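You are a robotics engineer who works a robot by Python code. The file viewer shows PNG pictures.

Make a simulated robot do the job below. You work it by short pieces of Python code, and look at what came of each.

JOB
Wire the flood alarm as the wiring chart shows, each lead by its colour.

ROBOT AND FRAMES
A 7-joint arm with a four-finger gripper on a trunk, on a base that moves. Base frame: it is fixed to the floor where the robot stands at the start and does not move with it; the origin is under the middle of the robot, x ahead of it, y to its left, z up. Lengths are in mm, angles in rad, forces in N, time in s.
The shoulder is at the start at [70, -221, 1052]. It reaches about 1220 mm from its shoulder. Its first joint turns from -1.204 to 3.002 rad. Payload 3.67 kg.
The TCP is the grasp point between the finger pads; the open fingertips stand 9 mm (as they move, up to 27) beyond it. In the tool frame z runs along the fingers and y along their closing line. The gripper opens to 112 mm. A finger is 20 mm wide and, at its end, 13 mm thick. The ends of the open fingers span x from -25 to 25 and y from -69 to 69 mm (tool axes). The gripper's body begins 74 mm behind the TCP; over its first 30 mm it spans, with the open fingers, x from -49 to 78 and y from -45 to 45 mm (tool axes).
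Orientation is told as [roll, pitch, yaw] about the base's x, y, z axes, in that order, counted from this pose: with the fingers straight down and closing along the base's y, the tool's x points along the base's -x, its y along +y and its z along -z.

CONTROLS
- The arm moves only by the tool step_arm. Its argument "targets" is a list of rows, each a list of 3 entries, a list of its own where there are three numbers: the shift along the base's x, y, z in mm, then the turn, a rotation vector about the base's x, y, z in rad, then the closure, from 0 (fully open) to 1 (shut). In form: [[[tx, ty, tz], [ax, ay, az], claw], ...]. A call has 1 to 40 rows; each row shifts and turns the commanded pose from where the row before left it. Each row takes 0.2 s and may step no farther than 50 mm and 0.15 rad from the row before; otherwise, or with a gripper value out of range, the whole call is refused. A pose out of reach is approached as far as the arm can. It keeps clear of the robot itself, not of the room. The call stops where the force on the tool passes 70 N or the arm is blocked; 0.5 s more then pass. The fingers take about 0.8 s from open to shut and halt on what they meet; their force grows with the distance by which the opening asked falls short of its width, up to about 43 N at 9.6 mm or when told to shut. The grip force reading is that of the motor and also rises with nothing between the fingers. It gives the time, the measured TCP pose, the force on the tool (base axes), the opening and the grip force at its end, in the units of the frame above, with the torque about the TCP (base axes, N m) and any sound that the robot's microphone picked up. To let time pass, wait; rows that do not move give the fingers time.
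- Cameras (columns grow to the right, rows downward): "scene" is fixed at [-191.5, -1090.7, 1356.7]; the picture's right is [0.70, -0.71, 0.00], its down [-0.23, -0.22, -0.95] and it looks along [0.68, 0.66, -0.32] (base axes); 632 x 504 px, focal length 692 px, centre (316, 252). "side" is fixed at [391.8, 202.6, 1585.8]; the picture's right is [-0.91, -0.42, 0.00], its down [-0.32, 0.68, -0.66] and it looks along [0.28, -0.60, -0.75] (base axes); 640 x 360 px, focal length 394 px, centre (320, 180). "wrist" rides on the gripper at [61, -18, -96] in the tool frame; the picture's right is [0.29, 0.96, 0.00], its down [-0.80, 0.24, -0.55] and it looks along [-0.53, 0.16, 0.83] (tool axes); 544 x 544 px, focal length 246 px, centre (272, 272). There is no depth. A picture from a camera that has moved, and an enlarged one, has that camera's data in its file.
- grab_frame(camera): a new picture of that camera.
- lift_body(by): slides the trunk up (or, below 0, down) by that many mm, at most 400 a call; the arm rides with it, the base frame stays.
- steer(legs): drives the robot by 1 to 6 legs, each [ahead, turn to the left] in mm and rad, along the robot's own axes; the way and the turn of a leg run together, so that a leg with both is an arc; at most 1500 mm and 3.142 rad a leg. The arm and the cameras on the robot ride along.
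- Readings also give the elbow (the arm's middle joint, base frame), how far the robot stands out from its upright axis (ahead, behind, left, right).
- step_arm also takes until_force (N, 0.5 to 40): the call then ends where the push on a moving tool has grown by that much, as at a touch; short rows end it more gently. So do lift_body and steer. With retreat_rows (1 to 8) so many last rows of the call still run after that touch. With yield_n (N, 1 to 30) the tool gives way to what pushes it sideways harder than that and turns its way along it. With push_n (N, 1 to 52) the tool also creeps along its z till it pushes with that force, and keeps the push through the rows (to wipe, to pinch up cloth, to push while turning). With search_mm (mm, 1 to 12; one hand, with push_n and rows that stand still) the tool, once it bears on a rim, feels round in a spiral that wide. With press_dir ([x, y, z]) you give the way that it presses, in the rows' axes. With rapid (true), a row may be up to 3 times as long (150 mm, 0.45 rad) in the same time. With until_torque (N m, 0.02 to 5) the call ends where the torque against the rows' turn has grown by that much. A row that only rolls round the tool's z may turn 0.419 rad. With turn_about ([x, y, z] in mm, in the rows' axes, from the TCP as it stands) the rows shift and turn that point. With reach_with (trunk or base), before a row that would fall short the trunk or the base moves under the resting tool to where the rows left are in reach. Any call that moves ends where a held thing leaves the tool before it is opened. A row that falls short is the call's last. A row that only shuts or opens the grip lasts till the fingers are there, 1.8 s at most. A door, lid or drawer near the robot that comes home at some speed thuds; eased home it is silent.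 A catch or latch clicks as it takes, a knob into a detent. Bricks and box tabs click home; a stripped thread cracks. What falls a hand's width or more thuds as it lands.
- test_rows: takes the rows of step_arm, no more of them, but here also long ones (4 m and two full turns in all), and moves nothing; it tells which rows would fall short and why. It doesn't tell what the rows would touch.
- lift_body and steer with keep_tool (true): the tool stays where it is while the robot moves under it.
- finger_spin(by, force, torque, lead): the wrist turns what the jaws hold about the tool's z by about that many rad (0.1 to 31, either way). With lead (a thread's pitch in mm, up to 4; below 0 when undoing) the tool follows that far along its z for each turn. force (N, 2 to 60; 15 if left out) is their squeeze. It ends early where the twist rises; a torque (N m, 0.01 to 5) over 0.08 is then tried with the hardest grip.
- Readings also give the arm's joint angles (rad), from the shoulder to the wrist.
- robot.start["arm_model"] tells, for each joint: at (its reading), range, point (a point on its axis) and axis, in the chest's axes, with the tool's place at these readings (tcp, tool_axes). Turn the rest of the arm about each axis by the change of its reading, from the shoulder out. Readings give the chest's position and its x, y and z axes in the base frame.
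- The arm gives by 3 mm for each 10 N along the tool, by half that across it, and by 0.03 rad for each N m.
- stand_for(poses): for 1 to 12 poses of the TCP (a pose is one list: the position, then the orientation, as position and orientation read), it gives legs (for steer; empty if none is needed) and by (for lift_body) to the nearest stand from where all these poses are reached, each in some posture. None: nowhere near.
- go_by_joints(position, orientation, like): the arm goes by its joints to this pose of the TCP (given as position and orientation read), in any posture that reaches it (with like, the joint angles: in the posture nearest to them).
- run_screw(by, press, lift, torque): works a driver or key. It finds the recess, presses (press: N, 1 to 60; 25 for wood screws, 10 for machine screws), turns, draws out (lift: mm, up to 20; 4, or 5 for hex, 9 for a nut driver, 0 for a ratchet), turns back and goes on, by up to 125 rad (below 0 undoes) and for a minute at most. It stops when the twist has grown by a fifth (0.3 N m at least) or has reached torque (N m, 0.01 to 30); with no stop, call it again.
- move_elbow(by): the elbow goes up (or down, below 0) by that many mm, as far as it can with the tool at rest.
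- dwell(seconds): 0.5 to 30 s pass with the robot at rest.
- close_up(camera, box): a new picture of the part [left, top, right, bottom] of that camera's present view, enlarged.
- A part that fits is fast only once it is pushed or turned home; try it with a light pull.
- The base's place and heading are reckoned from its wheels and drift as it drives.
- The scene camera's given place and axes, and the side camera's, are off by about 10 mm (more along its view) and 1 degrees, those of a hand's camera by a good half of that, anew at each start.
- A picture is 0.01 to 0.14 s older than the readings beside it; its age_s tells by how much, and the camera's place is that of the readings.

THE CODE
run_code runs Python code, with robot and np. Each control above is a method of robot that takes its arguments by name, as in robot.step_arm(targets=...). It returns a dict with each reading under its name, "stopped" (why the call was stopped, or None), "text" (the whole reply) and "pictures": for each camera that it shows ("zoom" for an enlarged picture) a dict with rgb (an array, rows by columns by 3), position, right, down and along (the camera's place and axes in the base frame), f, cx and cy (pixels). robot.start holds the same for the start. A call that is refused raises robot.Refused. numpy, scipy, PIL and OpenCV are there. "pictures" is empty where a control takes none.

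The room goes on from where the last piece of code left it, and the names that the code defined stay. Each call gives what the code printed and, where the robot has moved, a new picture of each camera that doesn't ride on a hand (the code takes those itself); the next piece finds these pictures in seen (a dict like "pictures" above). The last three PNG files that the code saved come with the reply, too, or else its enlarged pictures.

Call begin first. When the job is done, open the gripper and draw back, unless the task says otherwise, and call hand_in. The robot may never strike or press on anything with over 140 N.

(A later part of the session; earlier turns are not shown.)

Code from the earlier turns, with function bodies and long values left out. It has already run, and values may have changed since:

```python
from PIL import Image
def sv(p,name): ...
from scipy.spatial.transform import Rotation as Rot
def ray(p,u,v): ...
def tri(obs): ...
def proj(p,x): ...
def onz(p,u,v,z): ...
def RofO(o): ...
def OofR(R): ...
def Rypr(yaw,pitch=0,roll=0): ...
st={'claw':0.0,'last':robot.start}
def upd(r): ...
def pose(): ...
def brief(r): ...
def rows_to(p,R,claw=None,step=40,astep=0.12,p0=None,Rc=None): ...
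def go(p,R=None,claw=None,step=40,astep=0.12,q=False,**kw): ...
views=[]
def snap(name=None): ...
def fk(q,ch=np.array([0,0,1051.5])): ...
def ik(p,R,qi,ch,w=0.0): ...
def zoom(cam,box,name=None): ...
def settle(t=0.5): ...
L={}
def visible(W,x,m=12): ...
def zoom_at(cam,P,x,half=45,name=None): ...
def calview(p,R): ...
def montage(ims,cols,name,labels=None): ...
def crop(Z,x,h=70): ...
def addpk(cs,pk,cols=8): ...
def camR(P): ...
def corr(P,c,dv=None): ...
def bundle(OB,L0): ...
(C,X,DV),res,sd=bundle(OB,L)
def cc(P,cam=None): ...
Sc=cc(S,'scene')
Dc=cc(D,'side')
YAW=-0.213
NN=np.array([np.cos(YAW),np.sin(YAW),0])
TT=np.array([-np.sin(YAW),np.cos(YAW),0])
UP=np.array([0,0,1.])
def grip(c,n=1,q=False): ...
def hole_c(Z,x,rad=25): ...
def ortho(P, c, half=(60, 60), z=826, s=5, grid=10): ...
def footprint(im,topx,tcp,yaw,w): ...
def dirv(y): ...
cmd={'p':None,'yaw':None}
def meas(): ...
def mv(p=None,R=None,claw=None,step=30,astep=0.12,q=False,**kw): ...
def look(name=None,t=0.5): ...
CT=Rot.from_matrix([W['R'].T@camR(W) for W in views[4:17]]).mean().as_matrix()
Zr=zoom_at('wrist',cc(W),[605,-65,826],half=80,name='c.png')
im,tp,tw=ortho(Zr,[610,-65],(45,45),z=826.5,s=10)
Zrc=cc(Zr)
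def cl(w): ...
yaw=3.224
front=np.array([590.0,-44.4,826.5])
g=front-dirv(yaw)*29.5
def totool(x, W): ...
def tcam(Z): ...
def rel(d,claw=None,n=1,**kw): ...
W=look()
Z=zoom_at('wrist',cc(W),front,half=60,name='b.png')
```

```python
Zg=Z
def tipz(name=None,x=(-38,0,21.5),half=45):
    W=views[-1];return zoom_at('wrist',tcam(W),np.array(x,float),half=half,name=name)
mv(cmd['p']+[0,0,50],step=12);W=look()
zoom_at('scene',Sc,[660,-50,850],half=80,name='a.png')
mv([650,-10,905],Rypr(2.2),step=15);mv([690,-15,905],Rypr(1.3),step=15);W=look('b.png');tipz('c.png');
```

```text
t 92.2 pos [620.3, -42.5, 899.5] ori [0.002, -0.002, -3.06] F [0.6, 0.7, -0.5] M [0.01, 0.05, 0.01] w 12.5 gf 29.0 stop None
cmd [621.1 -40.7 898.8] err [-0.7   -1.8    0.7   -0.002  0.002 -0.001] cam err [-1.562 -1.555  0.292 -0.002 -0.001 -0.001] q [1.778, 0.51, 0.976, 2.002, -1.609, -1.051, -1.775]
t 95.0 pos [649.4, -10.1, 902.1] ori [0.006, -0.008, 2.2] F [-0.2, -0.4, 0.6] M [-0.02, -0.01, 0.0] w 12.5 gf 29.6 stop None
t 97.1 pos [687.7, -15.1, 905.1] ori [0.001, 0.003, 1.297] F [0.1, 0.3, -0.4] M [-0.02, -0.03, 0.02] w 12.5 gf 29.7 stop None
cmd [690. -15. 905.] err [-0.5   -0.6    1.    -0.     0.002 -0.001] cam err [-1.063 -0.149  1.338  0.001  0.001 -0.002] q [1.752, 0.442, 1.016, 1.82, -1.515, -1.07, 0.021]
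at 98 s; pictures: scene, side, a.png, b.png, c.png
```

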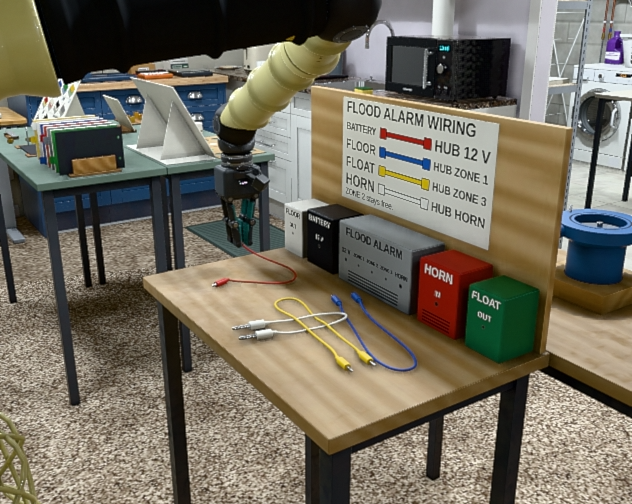

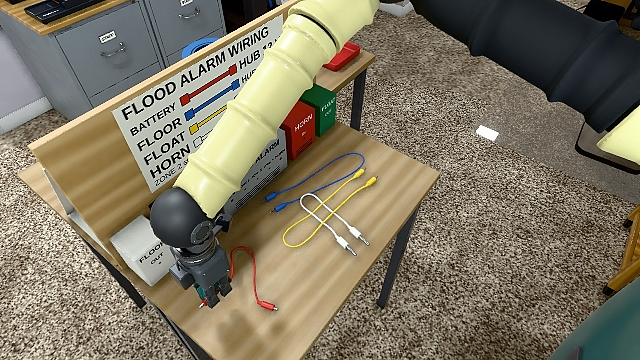

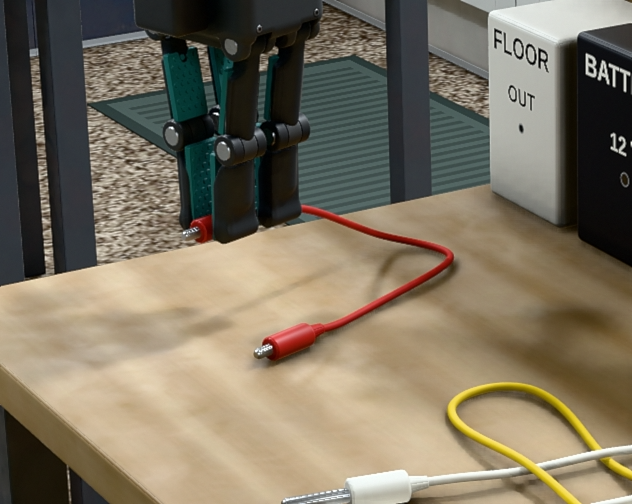

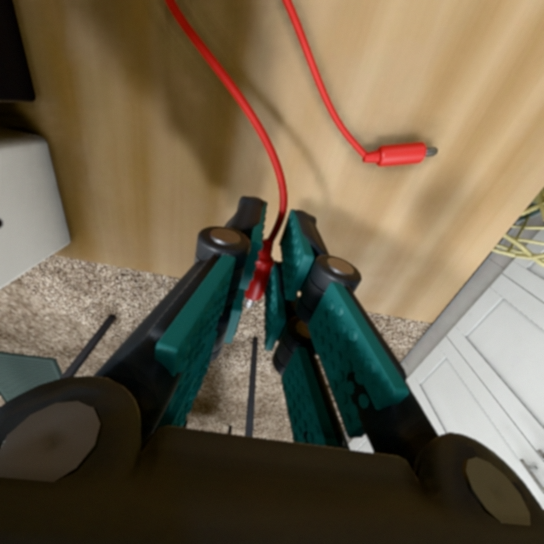

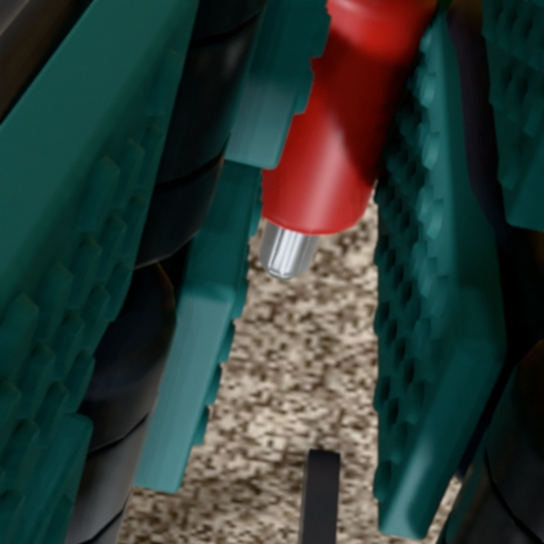

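```python
mv([735,-60,910],Rypr(0.5),step=15);mv([745,-110,910],Rypr(YAW),step=15);W=look()
zoom_at('scene',Sc,[680,-100,850],half=90,name='a.png')
p=L['h12']-NN*55+UP*21.5
mv(p+[0,0,10],step=15);mv(p);W=look('b.png');Z=tipz('c.png');
```

```text
t 101.6 pos [734.9, -60.4, 908.2] ori [0.001, -0.002, 0.496] F [-0.3, 0.4, -0.4] M [-0.02, -0.02, -0.02] w 12.5 gf 29.4 stop None
t 103.1 pos [744.7, -111.6, 909.4] ori [0.008, -0.001, -0.215] F [-0.2, -0.3, -0.3] M [0.02, -0.03, 0.0] w 12.5 gf 29.2 stop None
cmd [ 745. -110.  910.] err [-0.4   -1.3   -1.     0.007 -0.002  0.   ] cam err [-2.327 -2.158 -0.67   0.007 -0.002 -0.   ] q [1.799, 0.552, 0.949, 1.749, -1.447, -1.045, 1.316]
t 105.4 pos [734.4, -208.7, 900.0] ori [0.009, -0.001, -0.213] F [-0.2, 0.7, 0.1] M [-0.01, -0.03, -0.03] w 12.5 gf 29.6 stop None
t 106.0 pos [735.7, -207.8, 889.8] ori [0.007, 0.001, -0.213] F [0.2, -1.2, -0.2] M [0.0, 0.03, 0.01] w 12.5 gf 29.6 stop None
cmd [ 735.336 -208.412  891.863] err [ 0.164  0.512 -1.563  0.007 -0.002  0.   ] cam err [-1.446  0.299 -0.924  0.007 -0.002 -0.001] q [1.801, 0.703, 0.899, 1.784, -1.491, -1.023, 1.21]
at 107 s; pictures: scene, side, a.png, b.png, c.png
```

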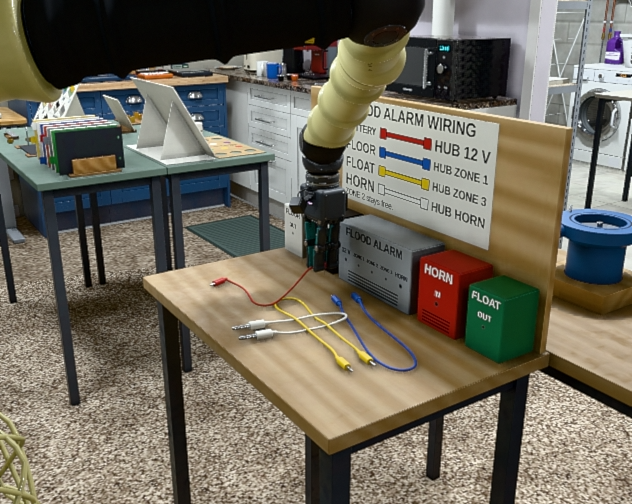

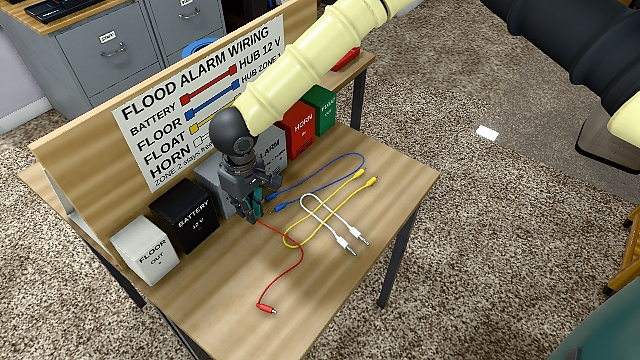

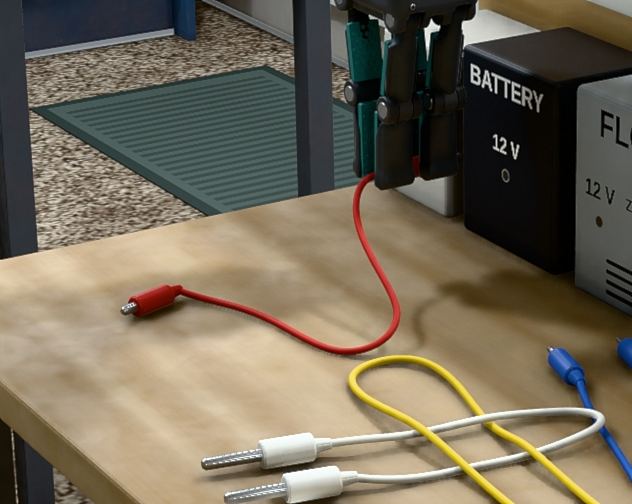

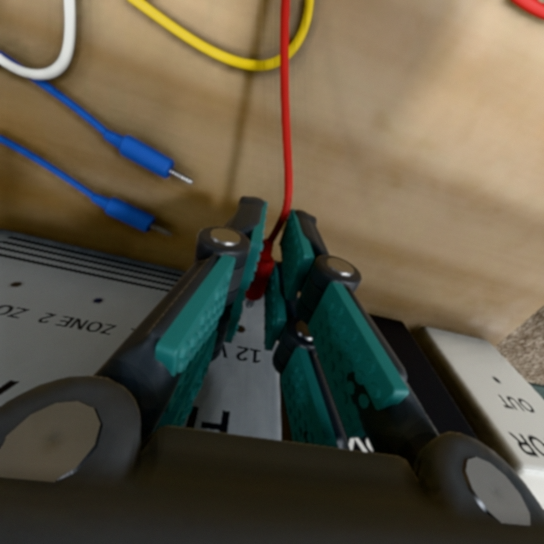

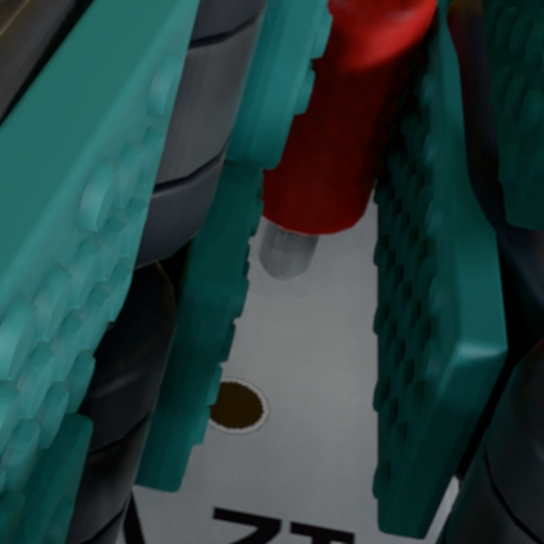

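```python
def onplane(Q,u,v,p0,n):
    o,d=ray(Q,u,v);return o+d*((np.array(p0)-o)@n)/(d@n)
T=tcam(Z)
print('ball z=22',onz(T,283,255,22),'y=0',onplane(T,283,255,[0,0,0],np.array([0,1.,0])))
x=onplane(cc(Z),236,405,L['h12'],NN);print('socket seen',x-L['h12'],'in tool',totool(x,W),totool(L['h12'],W))
Zs=zoom_at('scene',Sc,L['h12']-NN*20,half=40,name='a.png');Zd=zoom_at('side',Dc,L['h12']-NN*20,half=40,name='b.png')
```

```text
ball z=22 [-35.747   0.373  22.   ] y=0 [-33.291   0.     19.15 ]
socket seen [ 0.092  0.424 -0.418] in tool [-56.471   0.345  21.01 ] [-56.472  -0.086  20.589]
at 107 s; pictures: a.png, b.png
```

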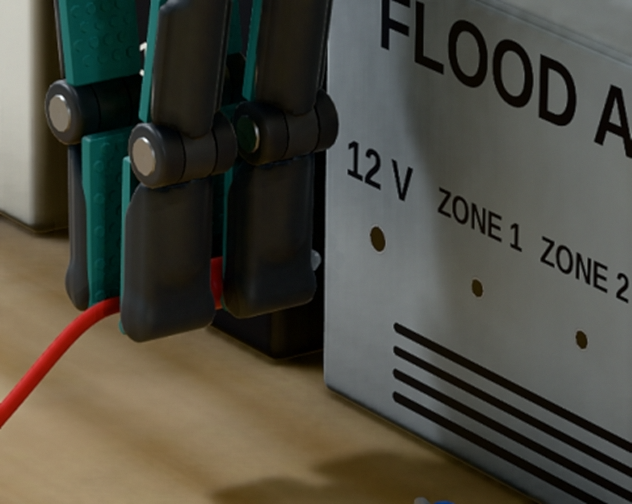

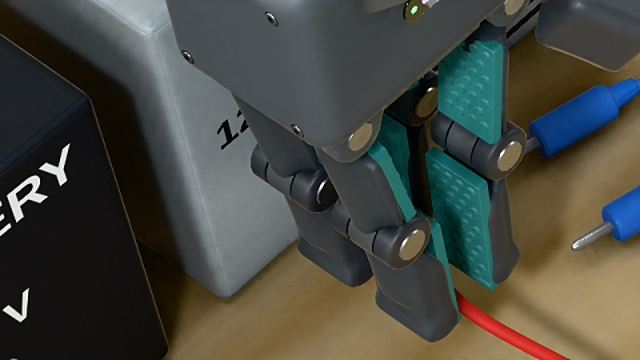

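```python
def face(x): return np.array([x@NN,x@TT,x[2]])
print(proj(cc(Zs),L['h12']))
b,e=tri([(cc(Z),283,255),(cc(Zs),312,261)]);s_,e2=tri([(cc(Z),236,405),(cc(Zs),377.5,239)])
print(face(b-s_),e,e2,face(s_-L['h12']),totool(b,W),totool(s_,W))
```

```text
[378.039 239.077]
[-20.116   0.158  -1.784] [0.08, 0.08] [0.15, 0.15] [-0.003  0.393 -0.215] [-36.352   0.437  22.587] [-56.468   0.305  20.807]
at 107 s; pictures: none, as the robot has not moved
```

```python
rel(NN*12+UP*1.8-TT*0.1,n=4);W=look();Z=tipz('a.png');Zs=zoom_at('scene',Sc,L['h12']-NN*20,half=40,name='b.png')
```

```text
t 107.6 pos [747.0, -210.1, 892.9] ori [0.007, 0.001, -0.213] F [-0.5, 0.0, -0.1] M [-0.04, 0.03, -0.03] w 12.5 gf 29.6 stop None
cmd [ 747.044 -211.047  893.663] err [-0.044  0.947 -0.763  0.007 -0.002  0.   ] cam err [-2.151  0.873  0.279  0.006 -0.002  0.001] q [1.801, 0.695, 0.901, 1.754, -1.473, -1.025, 1.185]
at 108 s; pictures: scene, side, a.png, b.png
```

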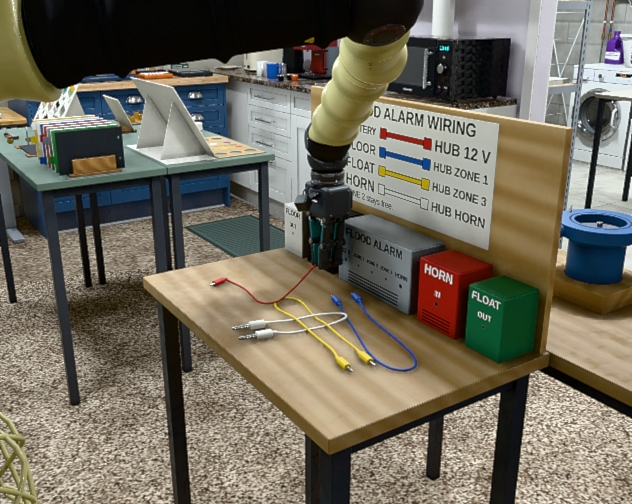

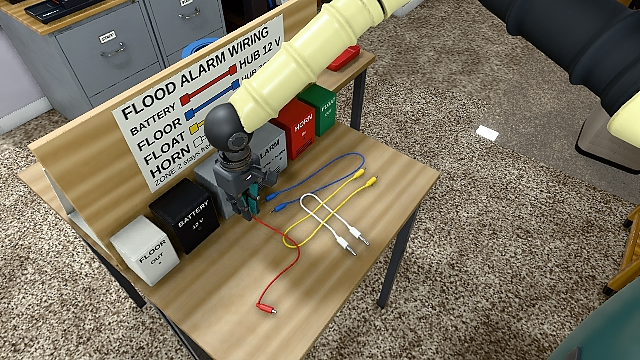

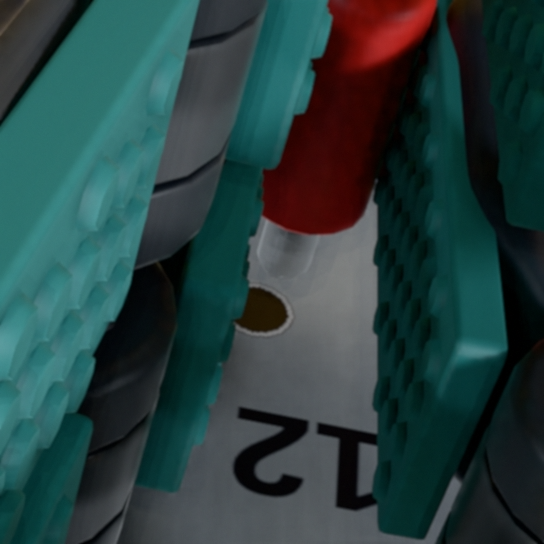

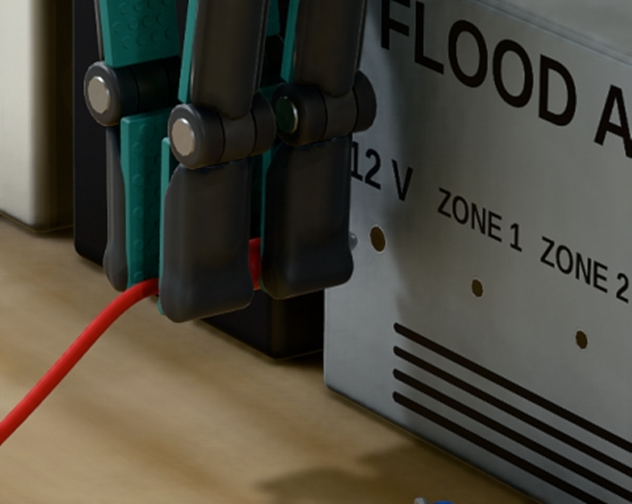

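```python
def off(Z,Zs,bw,bs,sw,ss):
    b,e=tri([(cc(Z),*bw),(cc(Zs),*bs)]);s_,e2=tri([(cc(Z),*sw),(cc(Zs),*ss)])
    print('ball-socket (n,t,z)',face(b-s_),e,e2,'ball tool',totool(b,views[-1]),'sock tool',totool(s_,views[-1]));return face(b-s_)
off(Z,Zs,(283,255),(348,241),(261,310),(377.5,239))
```

```text
ball-socket (n,t,z) [-8.995  0.257  1.243] [0.11, 0.11] [0.14, 0.14] ball tool [-36.47    0.443  22.679] sock tool [-45.464   0.169  23.925]
at 108 s; pictures: none, as the robot has not moved
```

```python
rel(NN*3-UP*1.0-TT*0.2,n=3);W=look();Z=tipz('a.png');Zs=zoom_at('scene',Sc,L['h12']-NN*20,half=40,name='b.png')
```

```text
t 108.9 pos [748.0, -212.9, 892.0] ori [0.007, 0.001, -0.213] F [0.9, -0.2, -0.2] M [0.0, 0.0, 0.01] w 12.5 gf 28.9 stop None
cmd [ 749.934 -211.877  892.663] err [-1.934 -1.023 -0.663  0.007 -0.002  0.   ] cam err [-2.418 -0.804  0.555  0.006 -0.003 -0.   ] q [1.799, 0.695, 0.901, 1.747, -1.47, -1.025, 1.178]
at 109 s; pictures: scene, side, a.png, b.png
```

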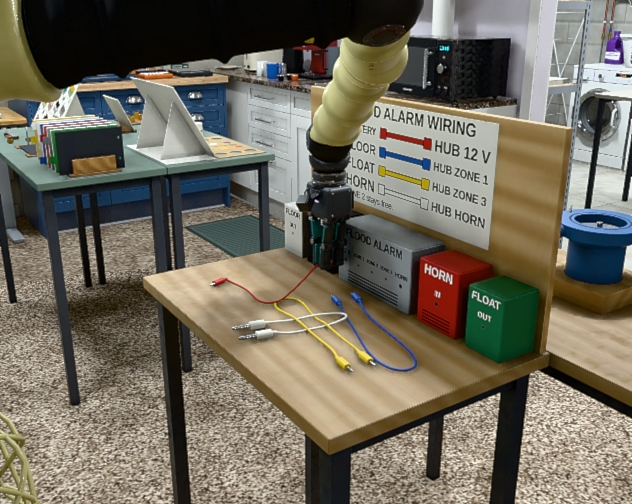

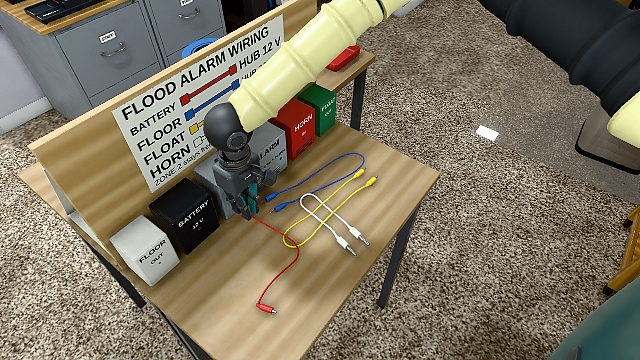

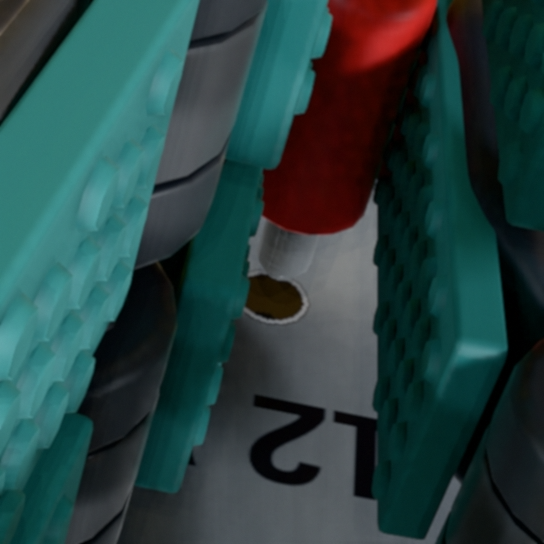

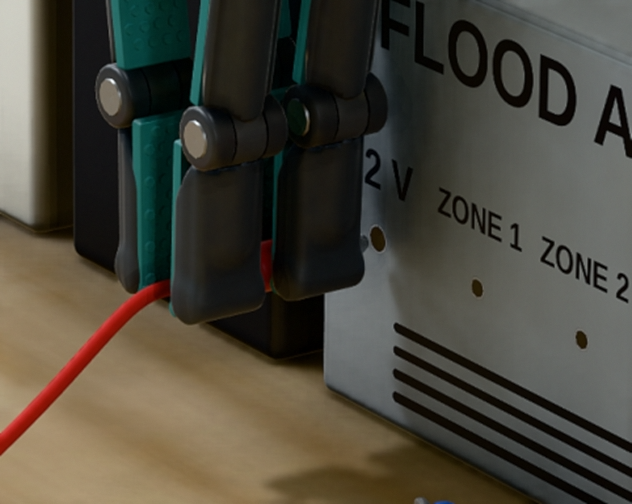

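```python
o_=off(Z,Zs,(283,255),(359.5,243),(275,297),(377.5,239))
rel(-TT*o_[1]*0.6-UP*o_[2]*0.6)
r=rel(NN*9,n=18,until_force=6);print(r['text'][-300:])
W=look();brief(st['last']);Z=tipz('a.png');Zs=zoom_at('scene',Sc,L['h12']-NN*20,half=40,name='b.png')
```

```text
ball-socket (n,t,z) [-5.986 -0.566  0.333] [0.15, 0.15] [0.12, 0.12] ball tool [-35.767   0.434  22.25 ] sock tool [-41.752   1.     22.597]
t 109.7 pos [748.0, -212.9, 892.0] ori [0.007, -0.001, -0.213] F [-0.2, -0.2, 0.3] M [-0.02, -0.02, 0.0] w 12.5 gf 29.0 stop None
t 112.0 pos [753.8, -213.4, 892.1] ori [0.007, -0.001, -0.213] F [1.3, -0.7, -0.5] M [0.03, 0.01, 0.0] w 12.5 gf 29.1 stop stopped in row 9: the force on the tool changed by as much as was asked; the commanded pose now lies on the row's line, as far along as the tool got
nds out: [817.0, 280.0, 300.0, 630.0]
chest position: [0.1, -0.4, 1284.2]
chest axes: [[1.0, 0.0, -0.0002], [0.0, 1.0, 0.0005], [0.0002, -0.0005, 1.0]]
stopped in row 9: the force on the tool changed by as much as was asked; the commanded pose now lies on the row's line, as far along as the tool got
cmd [ 753.8 -213.4  892.1] err [ 0.     0.    -0.1    0.007 -0.002  0.   ] cam err [-0.784  0.374  0.961  0.008 -0.002 -0.001] q [1.801, 0.691, 0.901, 1.738, -1.463, -1.025, 1.169]
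t 112.5 pos [753.8, -213.4, 892.0] ori [0.007, -0.001, -0.213] F [-0.6, 0.0, 0.3] M [0.05, 0.02, 0.01] w 12.5 gf 29.8 stop None
at 113 s; pictures: scene, side, a.png, b.png
```

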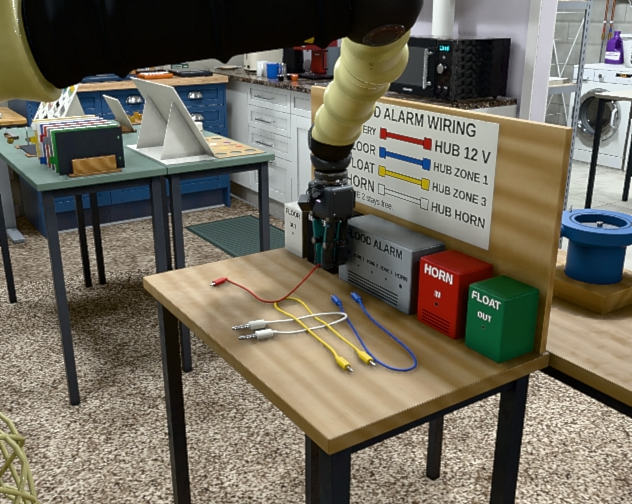

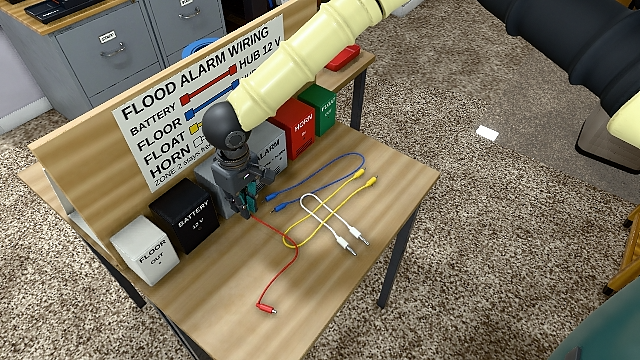

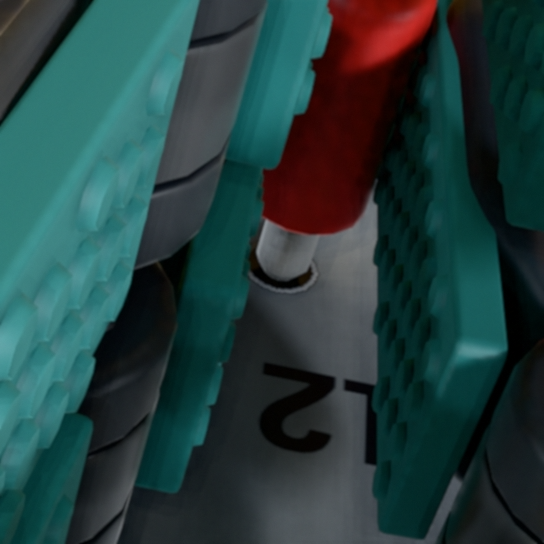

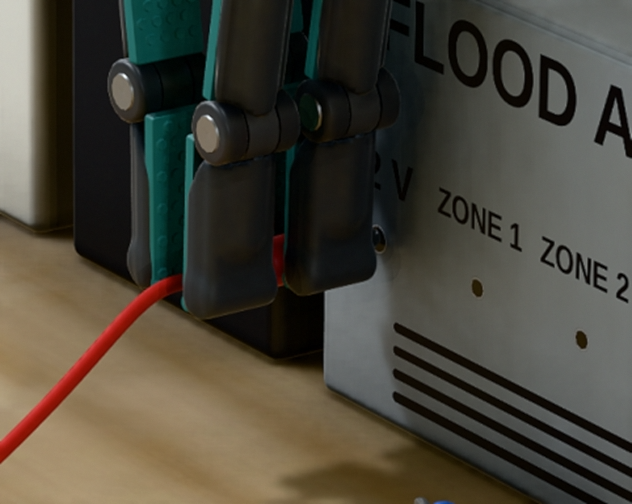

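```python
def push(n,d=1.0,fmax=20,latmax=10):
    for i in range(n):
        r=upd(robot.step_arm(targets=[[(NN*d).tolist(),[0,0,0],st['claw']],[[0,0,0],[0,0,0],st['claw']],[[0,0,0],[0,0,0],st['claw']]]));cmd['p']=cmd['p']+NN*d
        F=face(np.array(r['ft_force']));ex=[k for k in r if k not in robot.start and k not in('pictures',)]
        print(i,face(np.array(r['position'])),'F',F,'M',r['moment'],'w',r['grip_width'],r['stopped'],{k:r[k] for k in ex if k!="joints allow a turn about the tool's z of"},[l for l in r['text'].split('\n') if 'sound' in l or 'click' in l or 'heard' in l])
        if abs(F[0])>fmax or np.hypot(F[1],F[2])>latmax or r['stopped']: break
print(face(L['h12']))
push(10,fmax=15)
W=look();Z=tipz('a.png');Zs=zoom_at('scene',Sc,L['h12']-NN*20,half=40,name='b.png')
```

```text
[817.775 -48.258 870.363]
0 [780.476 -47.486 892.5  ] F [-0.256 -1.181 -1.   ] M [-0.04, 0.03, -0.08] w 12.5 None {'mean force': [-0.81, -0.76, -1.32]} []
1 [782.14  -48.558 892.1  ] F [-3.017 -0.243 -1.3  ] M [0.0, 0.13, 0.02] w 12.5 None {'mean force': [-2.42, -0.47, -1.52]} []
2 [782.14  -48.558 892.1  ] F [-3.429 -0.23  -1.1  ] M [0.0, 0.07, -0.02] w 12.5 None {'mean force': [-2.21, 0.29, -2.08]} []
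3 [783.797 -49.121 893.   ] F [-3.918 -0.336 -1.3  ] M [0.01, 0.15, -0.02] w 12.5 None {'mean force': [-3.85, 0.24, -0.7]} []
4 [783.992 -49.079 892.9  ] F [-4.763 -0.212  0.4  ] M [-0.02, 0.09, -0.02] w 12.5 None {'mean force': [-4.94, 0.29, 0.53]} []
5 [783.636 -48.849 892.2  ] F [-6.195 -0.214 -0.9  ] M [0.01, 0.22, -0.05] w 12.5 None {'mean force': [-5.94, 0.09, -1.47]} []
6 [784.027 -48.764 892.1  ] F [-8.746 -2.608  0.5  ] M [-0.03, 0.12, -0.07] w 12.5 None {'mean force': [-7.78, 0.23, 0.59]} []
7 [785.16  -49.747 892.1  ] F [-8.609 -1.35   0.8  ] M [-0.02, 0.17, -0.11] w 12.5 None {'mean force': [-8.82, -0.71, 1.06]} []
8 [785.458 -48.762 891.5  ] F [-11.372  -2.767   1.8  ] M [-0.06, 0.19, -0.09] w 12.5 None {'mean force': [-11.14, -0.59, 1.48]} []
9 [785.458 -48.762 891.5  ] F [-11.19   -3.136   0.8  ] M [-0.01, 0.18, -0.15] w 12.5 None {'mean force': [-11.08, -0.72, 1.27]} []
cmd [ 763.574 -215.514  892.1  ] err [-6.174  1.814 -0.6    0.004  0.004 -0.001] cam err [-6.994  0.31  -0.344  0.004  0.006 -0.001] q [1.796, 0.682, 0.901, 1.716, -1.445, -1.03, 1.15]
at 120 s; pictures: scene, side, a.png, b.png
```

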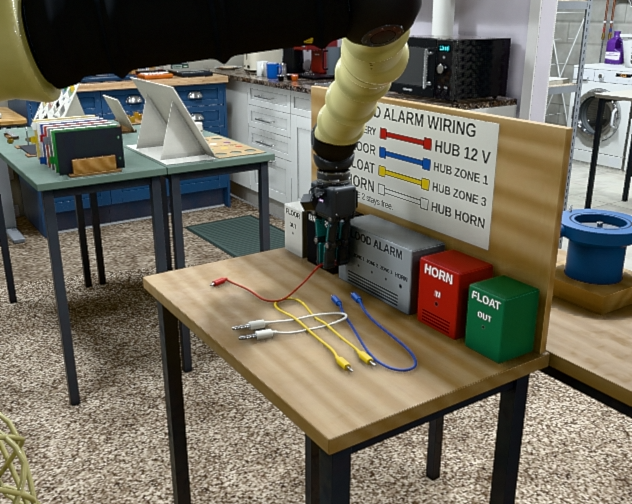

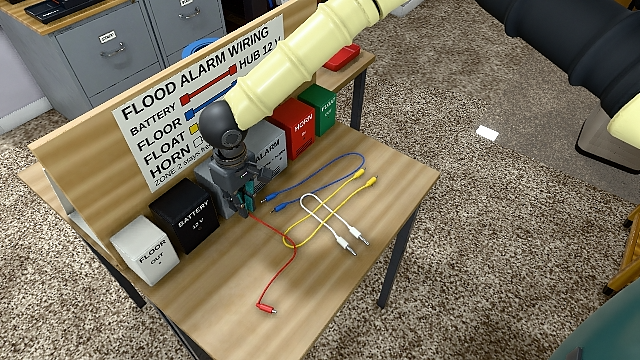

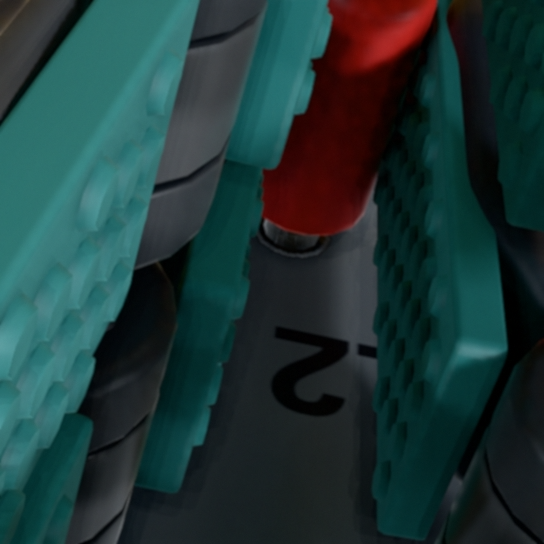

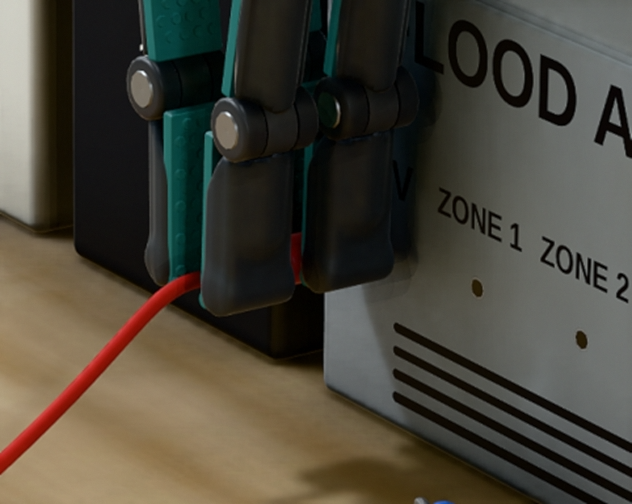

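```python
push(10,fmax=22)
W=look();Z=tipz('a.png');Zs=zoom_at('scene',Sc,L['h12']-NN*20,half=40,name='b.png');print(st['last']['text'])
```

```text
0 [788.538 -48.812 891.8  ] F [-8.805 -1.393 -0.2  ] M [0.03, 0.17, -0.07] w 12.5 None {'mean force': [-8.76, -0.3, 0.49]} []
1 [790.332 -48.117 891.9  ] F [-9.306 -1.91   0.5  ] M [-0.01, 0.15, -0.1] w 12.5 None {'mean force': [-9.53, -0.6, 0.82], 'heard': 'snap'} ['heard: snap']
2 [790.43  -48.096 891.9  ] F [-8.456 -1.113  1.2  ] M [-0.03, 0.17, -0.07] w 12.5 None {'mean force': [-9.67, -0.01, 0.82]} []
3 [790.549 -48.172 892.   ] F [-11.047  -0.957   1.1  ] M [0.03, 0.23, 0.0] w 12.5 None {'mean force': [-11.88, 1.44, 0.81]} []
4 [790.625 -48.053 892.   ] F [-12.735  -2.141   0.8  ] M [-0.01, 0.26, -0.07] w 12.5 None {'mean force': [-13.8, 0.88, 1.46]} []
5 [790.646 -48.151 892.1  ] F [-17.102  -1.346   1.5  ] M [0.05, 0.32, -0.03] w 12.5 None {'mean force': [-16.97, 2.65, 1.17]} []
6 [790.744 -48.13  892.2  ] F [-20.581  -0.87    2.1  ] M [0.09, 0.38, -0.07] w 12.5 None {'mean force': [-20.97, 2.66, 1.74]} []
7 [790.842 -48.109 892.3  ] F [-25.146  -2.472   2.5  ] M [0.01, 0.47, -0.04] w 12.5 None {'mean force': [-24.44, 3.13, 2.22]} []
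cmd [ 771.393 -217.205  892.1  ] err [-8.593  3.105  0.2    0.001  0.018 -0.002] cam err [-9.741  2.066  1.608 -0.001  0.017 -0.   ] q [1.792, 0.672, 0.901, 1.691, -1.422, -1.042, 1.129]
time_s: 126.2
position: [762.8, -214.1, 892.3]
orientation: [-0.003, 0.018, -0.215]
ft_force: [-24.2, 2.5, 1.6]
mean force: [-24.61, 3.08, 2.17]
moment: [0.03, 0.5, -0.08]
grip_width: 12.5
gripper_force: 29.7
joint angles: [1.792, 0.672, 0.901, 1.691, -1.422, -1.042, 1.129]
elbow: [489.8, -521.6, 1358.2]
trunk travel left (down, up): [-732.0, 108.0]
robot x, y, heading: [-1.8, -3.6, 0.002]
stands out: [833.0, 280.0, 300.0, 622.0]
chest position: [-2.1, 0.1, 1283.8]
chest axes: [[1.0, -0.0001, 0.0015], [0.0001, 1.0, 0.0002], [-0.0015, -0.0002, 1.0]]
at 126 s; pictures: scene, side, a.png, b.png
```

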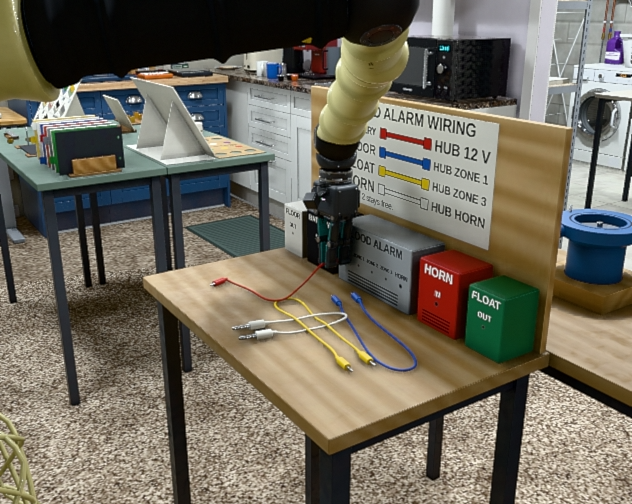

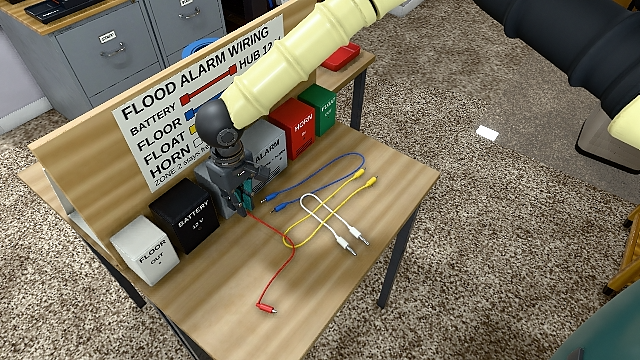

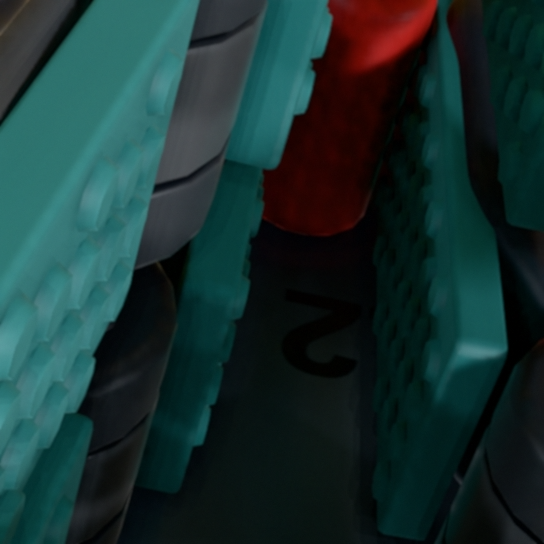

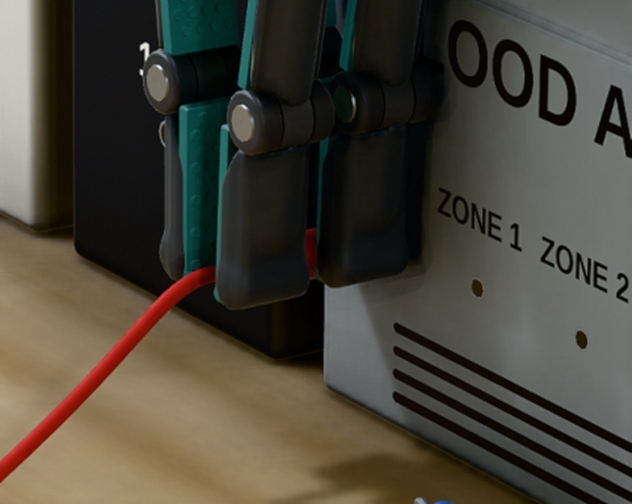

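```python
def mF(r): return face(np.array(r.get('mean force',r['ft_force'])))
def still(d,n=2):
    r=upd(robot.step_arm(targets=[[np.array(d,float).tolist(),[0,0,0],st['claw']]]+[[[0,0,0],[0,0,0],st['claw']]]*n));cmd['p']=cmd['p']+np.array(d);return r
def unload(tgt=-2.5):
    F=mF(settle())
    for i in range(14):
        if F[0]>tgt: break
        d=min(3,max(0.7,(-F[0]+tgt)/4))
        r=still(-NN*d);F=mF(r);print('unl',round(d,1),face(np.array(r['position'])),F,r.get('heard'))
unload()
grip(cl(22),2);W=look();Z=tipz('a.png',half=60)
rel(-NN*4+UP*0);rel(UP*45,n=4);mv(cmd['p']-NN*40+UP*10);W=look('b.png');Zs=zoom_at('scene',Sc,L['h12']-NN*20,half=40,name='c.png')
```

```text
unl 3 [790.723 -48.032 892.1  ] [-15.221  -2.238   0.89 ] None
unl 3 [790.506 -47.977 891.9  ] [-7.985 -2.249  1.24 ] None
unl 1.4 [790.43  -48.096 891.8  ] [-3.284 -2.317  0.63 ] None
unl 0.7 [790.43  -48.096 891.8  ] [-3.302 -2.095  1.01 ] None
unl 0.7 [790.332 -48.117 891.7  ] [ 1.356 -1.538  0.66 ] None
t 131.0 pos [761.7, -214.2, 891.6] ori [0.0, -0.002, -0.215] F [-0.4, -1.0, 0.0] M [0.06, 0.0, 0.0] w 22.0 gf 0.1 stop None
cmd [ 762.82  -215.351  892.1  ] err [-1.02   1.051 -0.4   -0.    -0.002 -0.002] cam err [-1.73   0.08   0.062 -0.002 -0.003 -0.002] q [1.803, 0.675, 0.89, 1.712, -1.449, -1.023, 1.155]
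t 132.2 pos [756.7, -213.1, 891.9] ori [0.0, -0.004, -0.217] F [-0.5, -0.3, -0.4] M [0.0, 0.01, -0.05] w 22.0 gf 0.0 stop None
t 133.5 pos [757.8, -212.3, 935.9] ori [0.0, -0.004, -0.215] F [0.6, -0.4, 0.3] M [-0.01, 0.0, -0.01] w 22.0 gf 0.0 stop None
t 134.2 pos [718.8, -204.9, 948.3] ori [0.0, -0.007, -0.216] F [0.0, -0.1, -0.1] M [-0.04, -0.02, -0.02] w 22.0 gf 0.1 stop None
cmd [ 719.815 -206.05   947.1  ] err [-1.615  1.35  -0.5    0.    -0.004 -0.003] cam err [-2.033  0.243  1.559  0.    -0.002 -0.003] q [1.897, 0.726, 0.894, 1.855, -1.449, -1.073, 1.232]
at 135 s; pictures: scene, side, a.png, b.png, c.png
```

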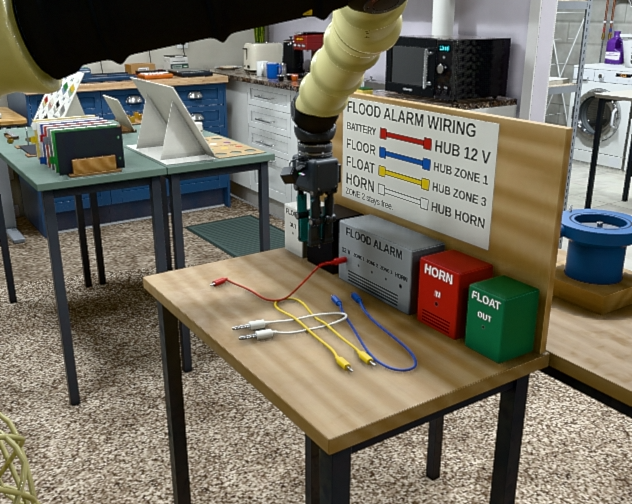

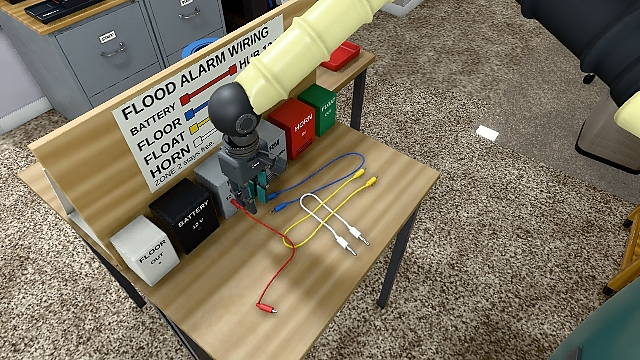

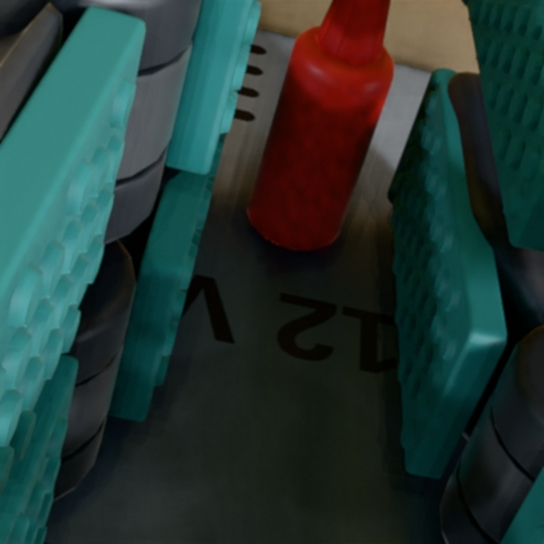

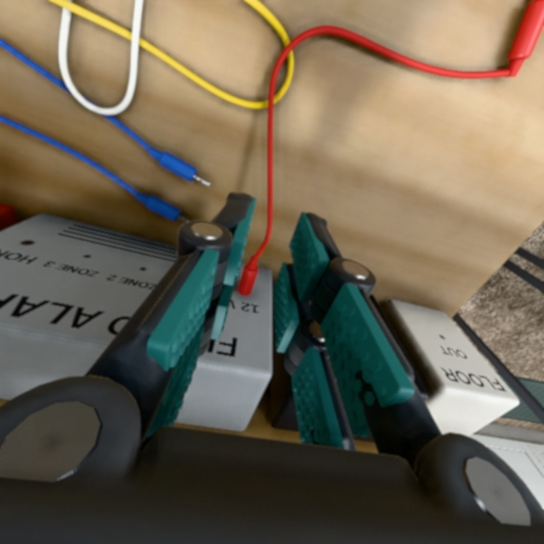

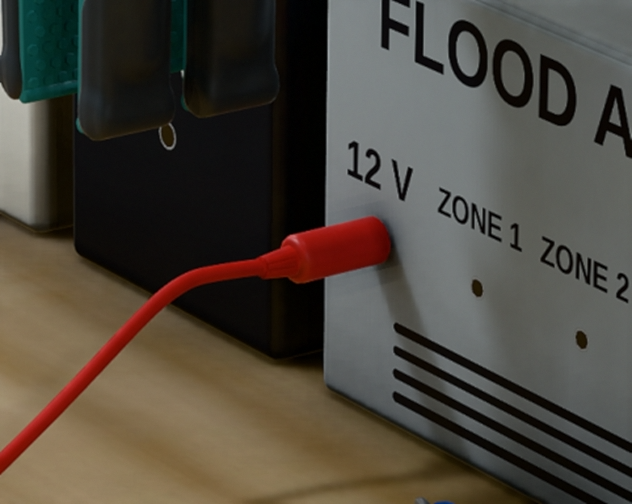

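```python
mv([660,-110,950],Rypr(1.4),claw=0.3,q=True);mv([625,-70,950],Rypr(3.1),q=True);mv([625,-70,895]);W=look('a.png')
Z=zoom_at('wrist',cc(W),[610,-80,826],half=100)
im,tp,tw=ortho(Z,[610,-80],(50,50),z=826.5,s=8);Image.fromarray(im).save('b.png')
zoom_at('scene',Sc,[610,-80,830],half=53,name='c.png');
```

```text
t 142.2 pos [623.1, -65.6, 894.3] ori [-0.001, 0.0, 3.094] F [-0.2, -0.9, 0.3] M [0.05, -0.04, -0.02] w 78.1 gf 0.1 stop None
cmd [625. -70. 895.] err [-1.8    4.    -0.7   -0.    -0.001 -0.006] cam err [-2.008  4.345  0.494  0.001  0.    -0.007] q [1.768, 0.557, 0.969, 2.009, -1.627, -1.052, -1.679]
at 143 s; pictures: scene, side, a.png, b.png, c.png
```

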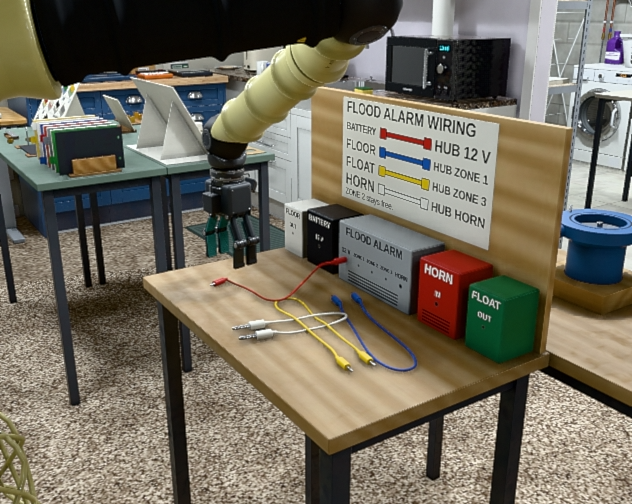

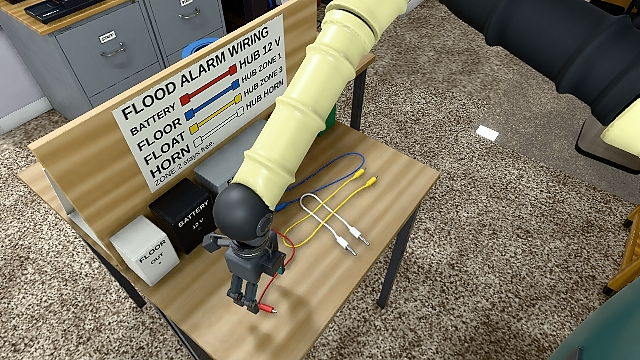

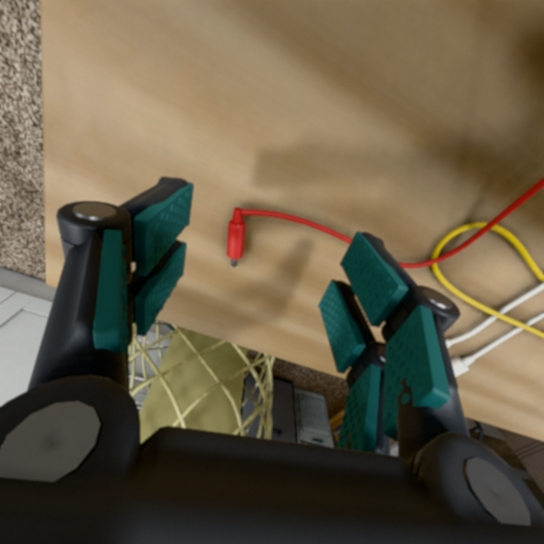

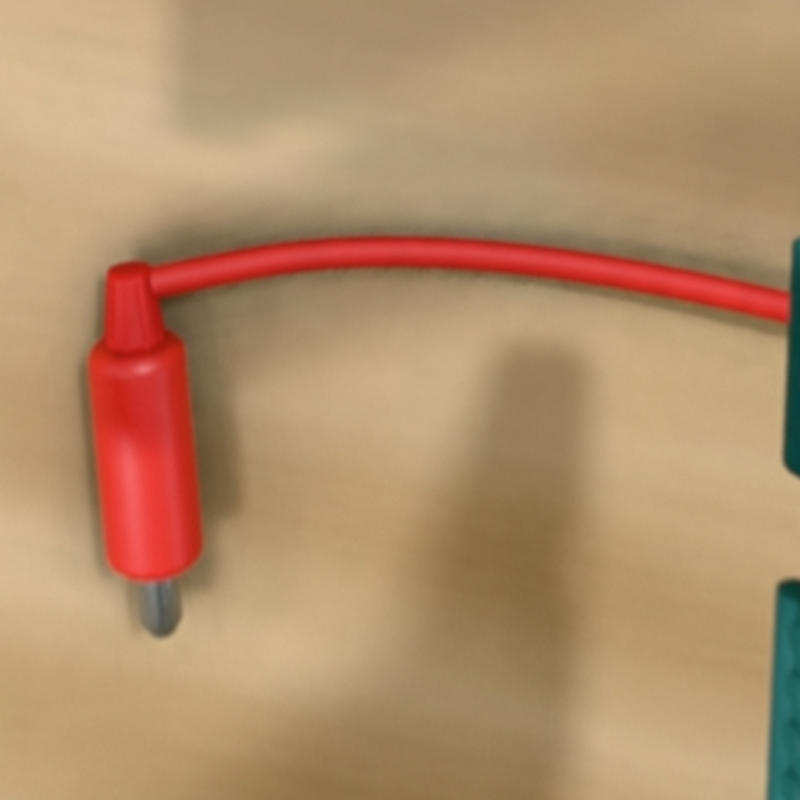

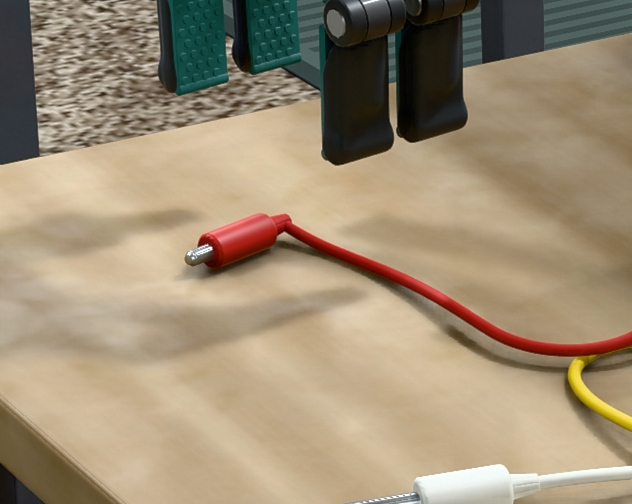

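```python
def campose(W):
    Rn=camR(W)@CT.T;return W['position']-Rn@np.array([61,-18,-96.]),Rn
def sync(W=None):
    W=W or views[-1];pc,Rn=campose(W)
    cmd['p']=0.7*pc+0.3*W['tcp']
    cmd['R']=Rot.from_matrix([Rn,W['R']]).mean([0.7,0.3]).as_matrix()
sync()
a_,b_=tw(154,553),tw(137,345);yaw=np.arctan2(*(a_-b_)[[1,0]])%(2*np.pi);front=a_;print(front,yaw)
g=front-dirv(yaw)*(25+11)
mv([g[0],g[1],865],Rypr(yaw),claw=cl(21));grip(cl(21),q=True);W=look('a.png')
Z=zoom_at('wrist',cc(W),front-dirv(yaw)*20,half=70,name='b.png')
im,tp,tw=ortho(Z,g+[-10,0,0],(40,40),z=826.5,s=10);pc,Rn=campose(W);footprint(im,tp,pc,OofR(Rn)[2],21);Image.fromarray(im).save('c.png')
```

```text
[590.875 -49.25  826.5  ] 3.223142163782295
t 143.6 pos [627.6, -49.1, 865.3] ori [0.001, -0.004, -3.055] F [0.6, 0.5, 0.5] M [0.01, -0.04, 0.01] w 20.6 gf 0.1 stop None
cmd [626.755 -46.317 865.   ] err [ 0.845 -2.583  0.5   -0.001  0.003  0.005] cam err [-1.277  0.218  1.361 -0.003  0.003  0.005] q [1.735, 0.506, 0.96, 1.967, -1.641, -1.03, -1.791]
at 144 s; pictures: scene, side, a.png, b.png, c.png
```

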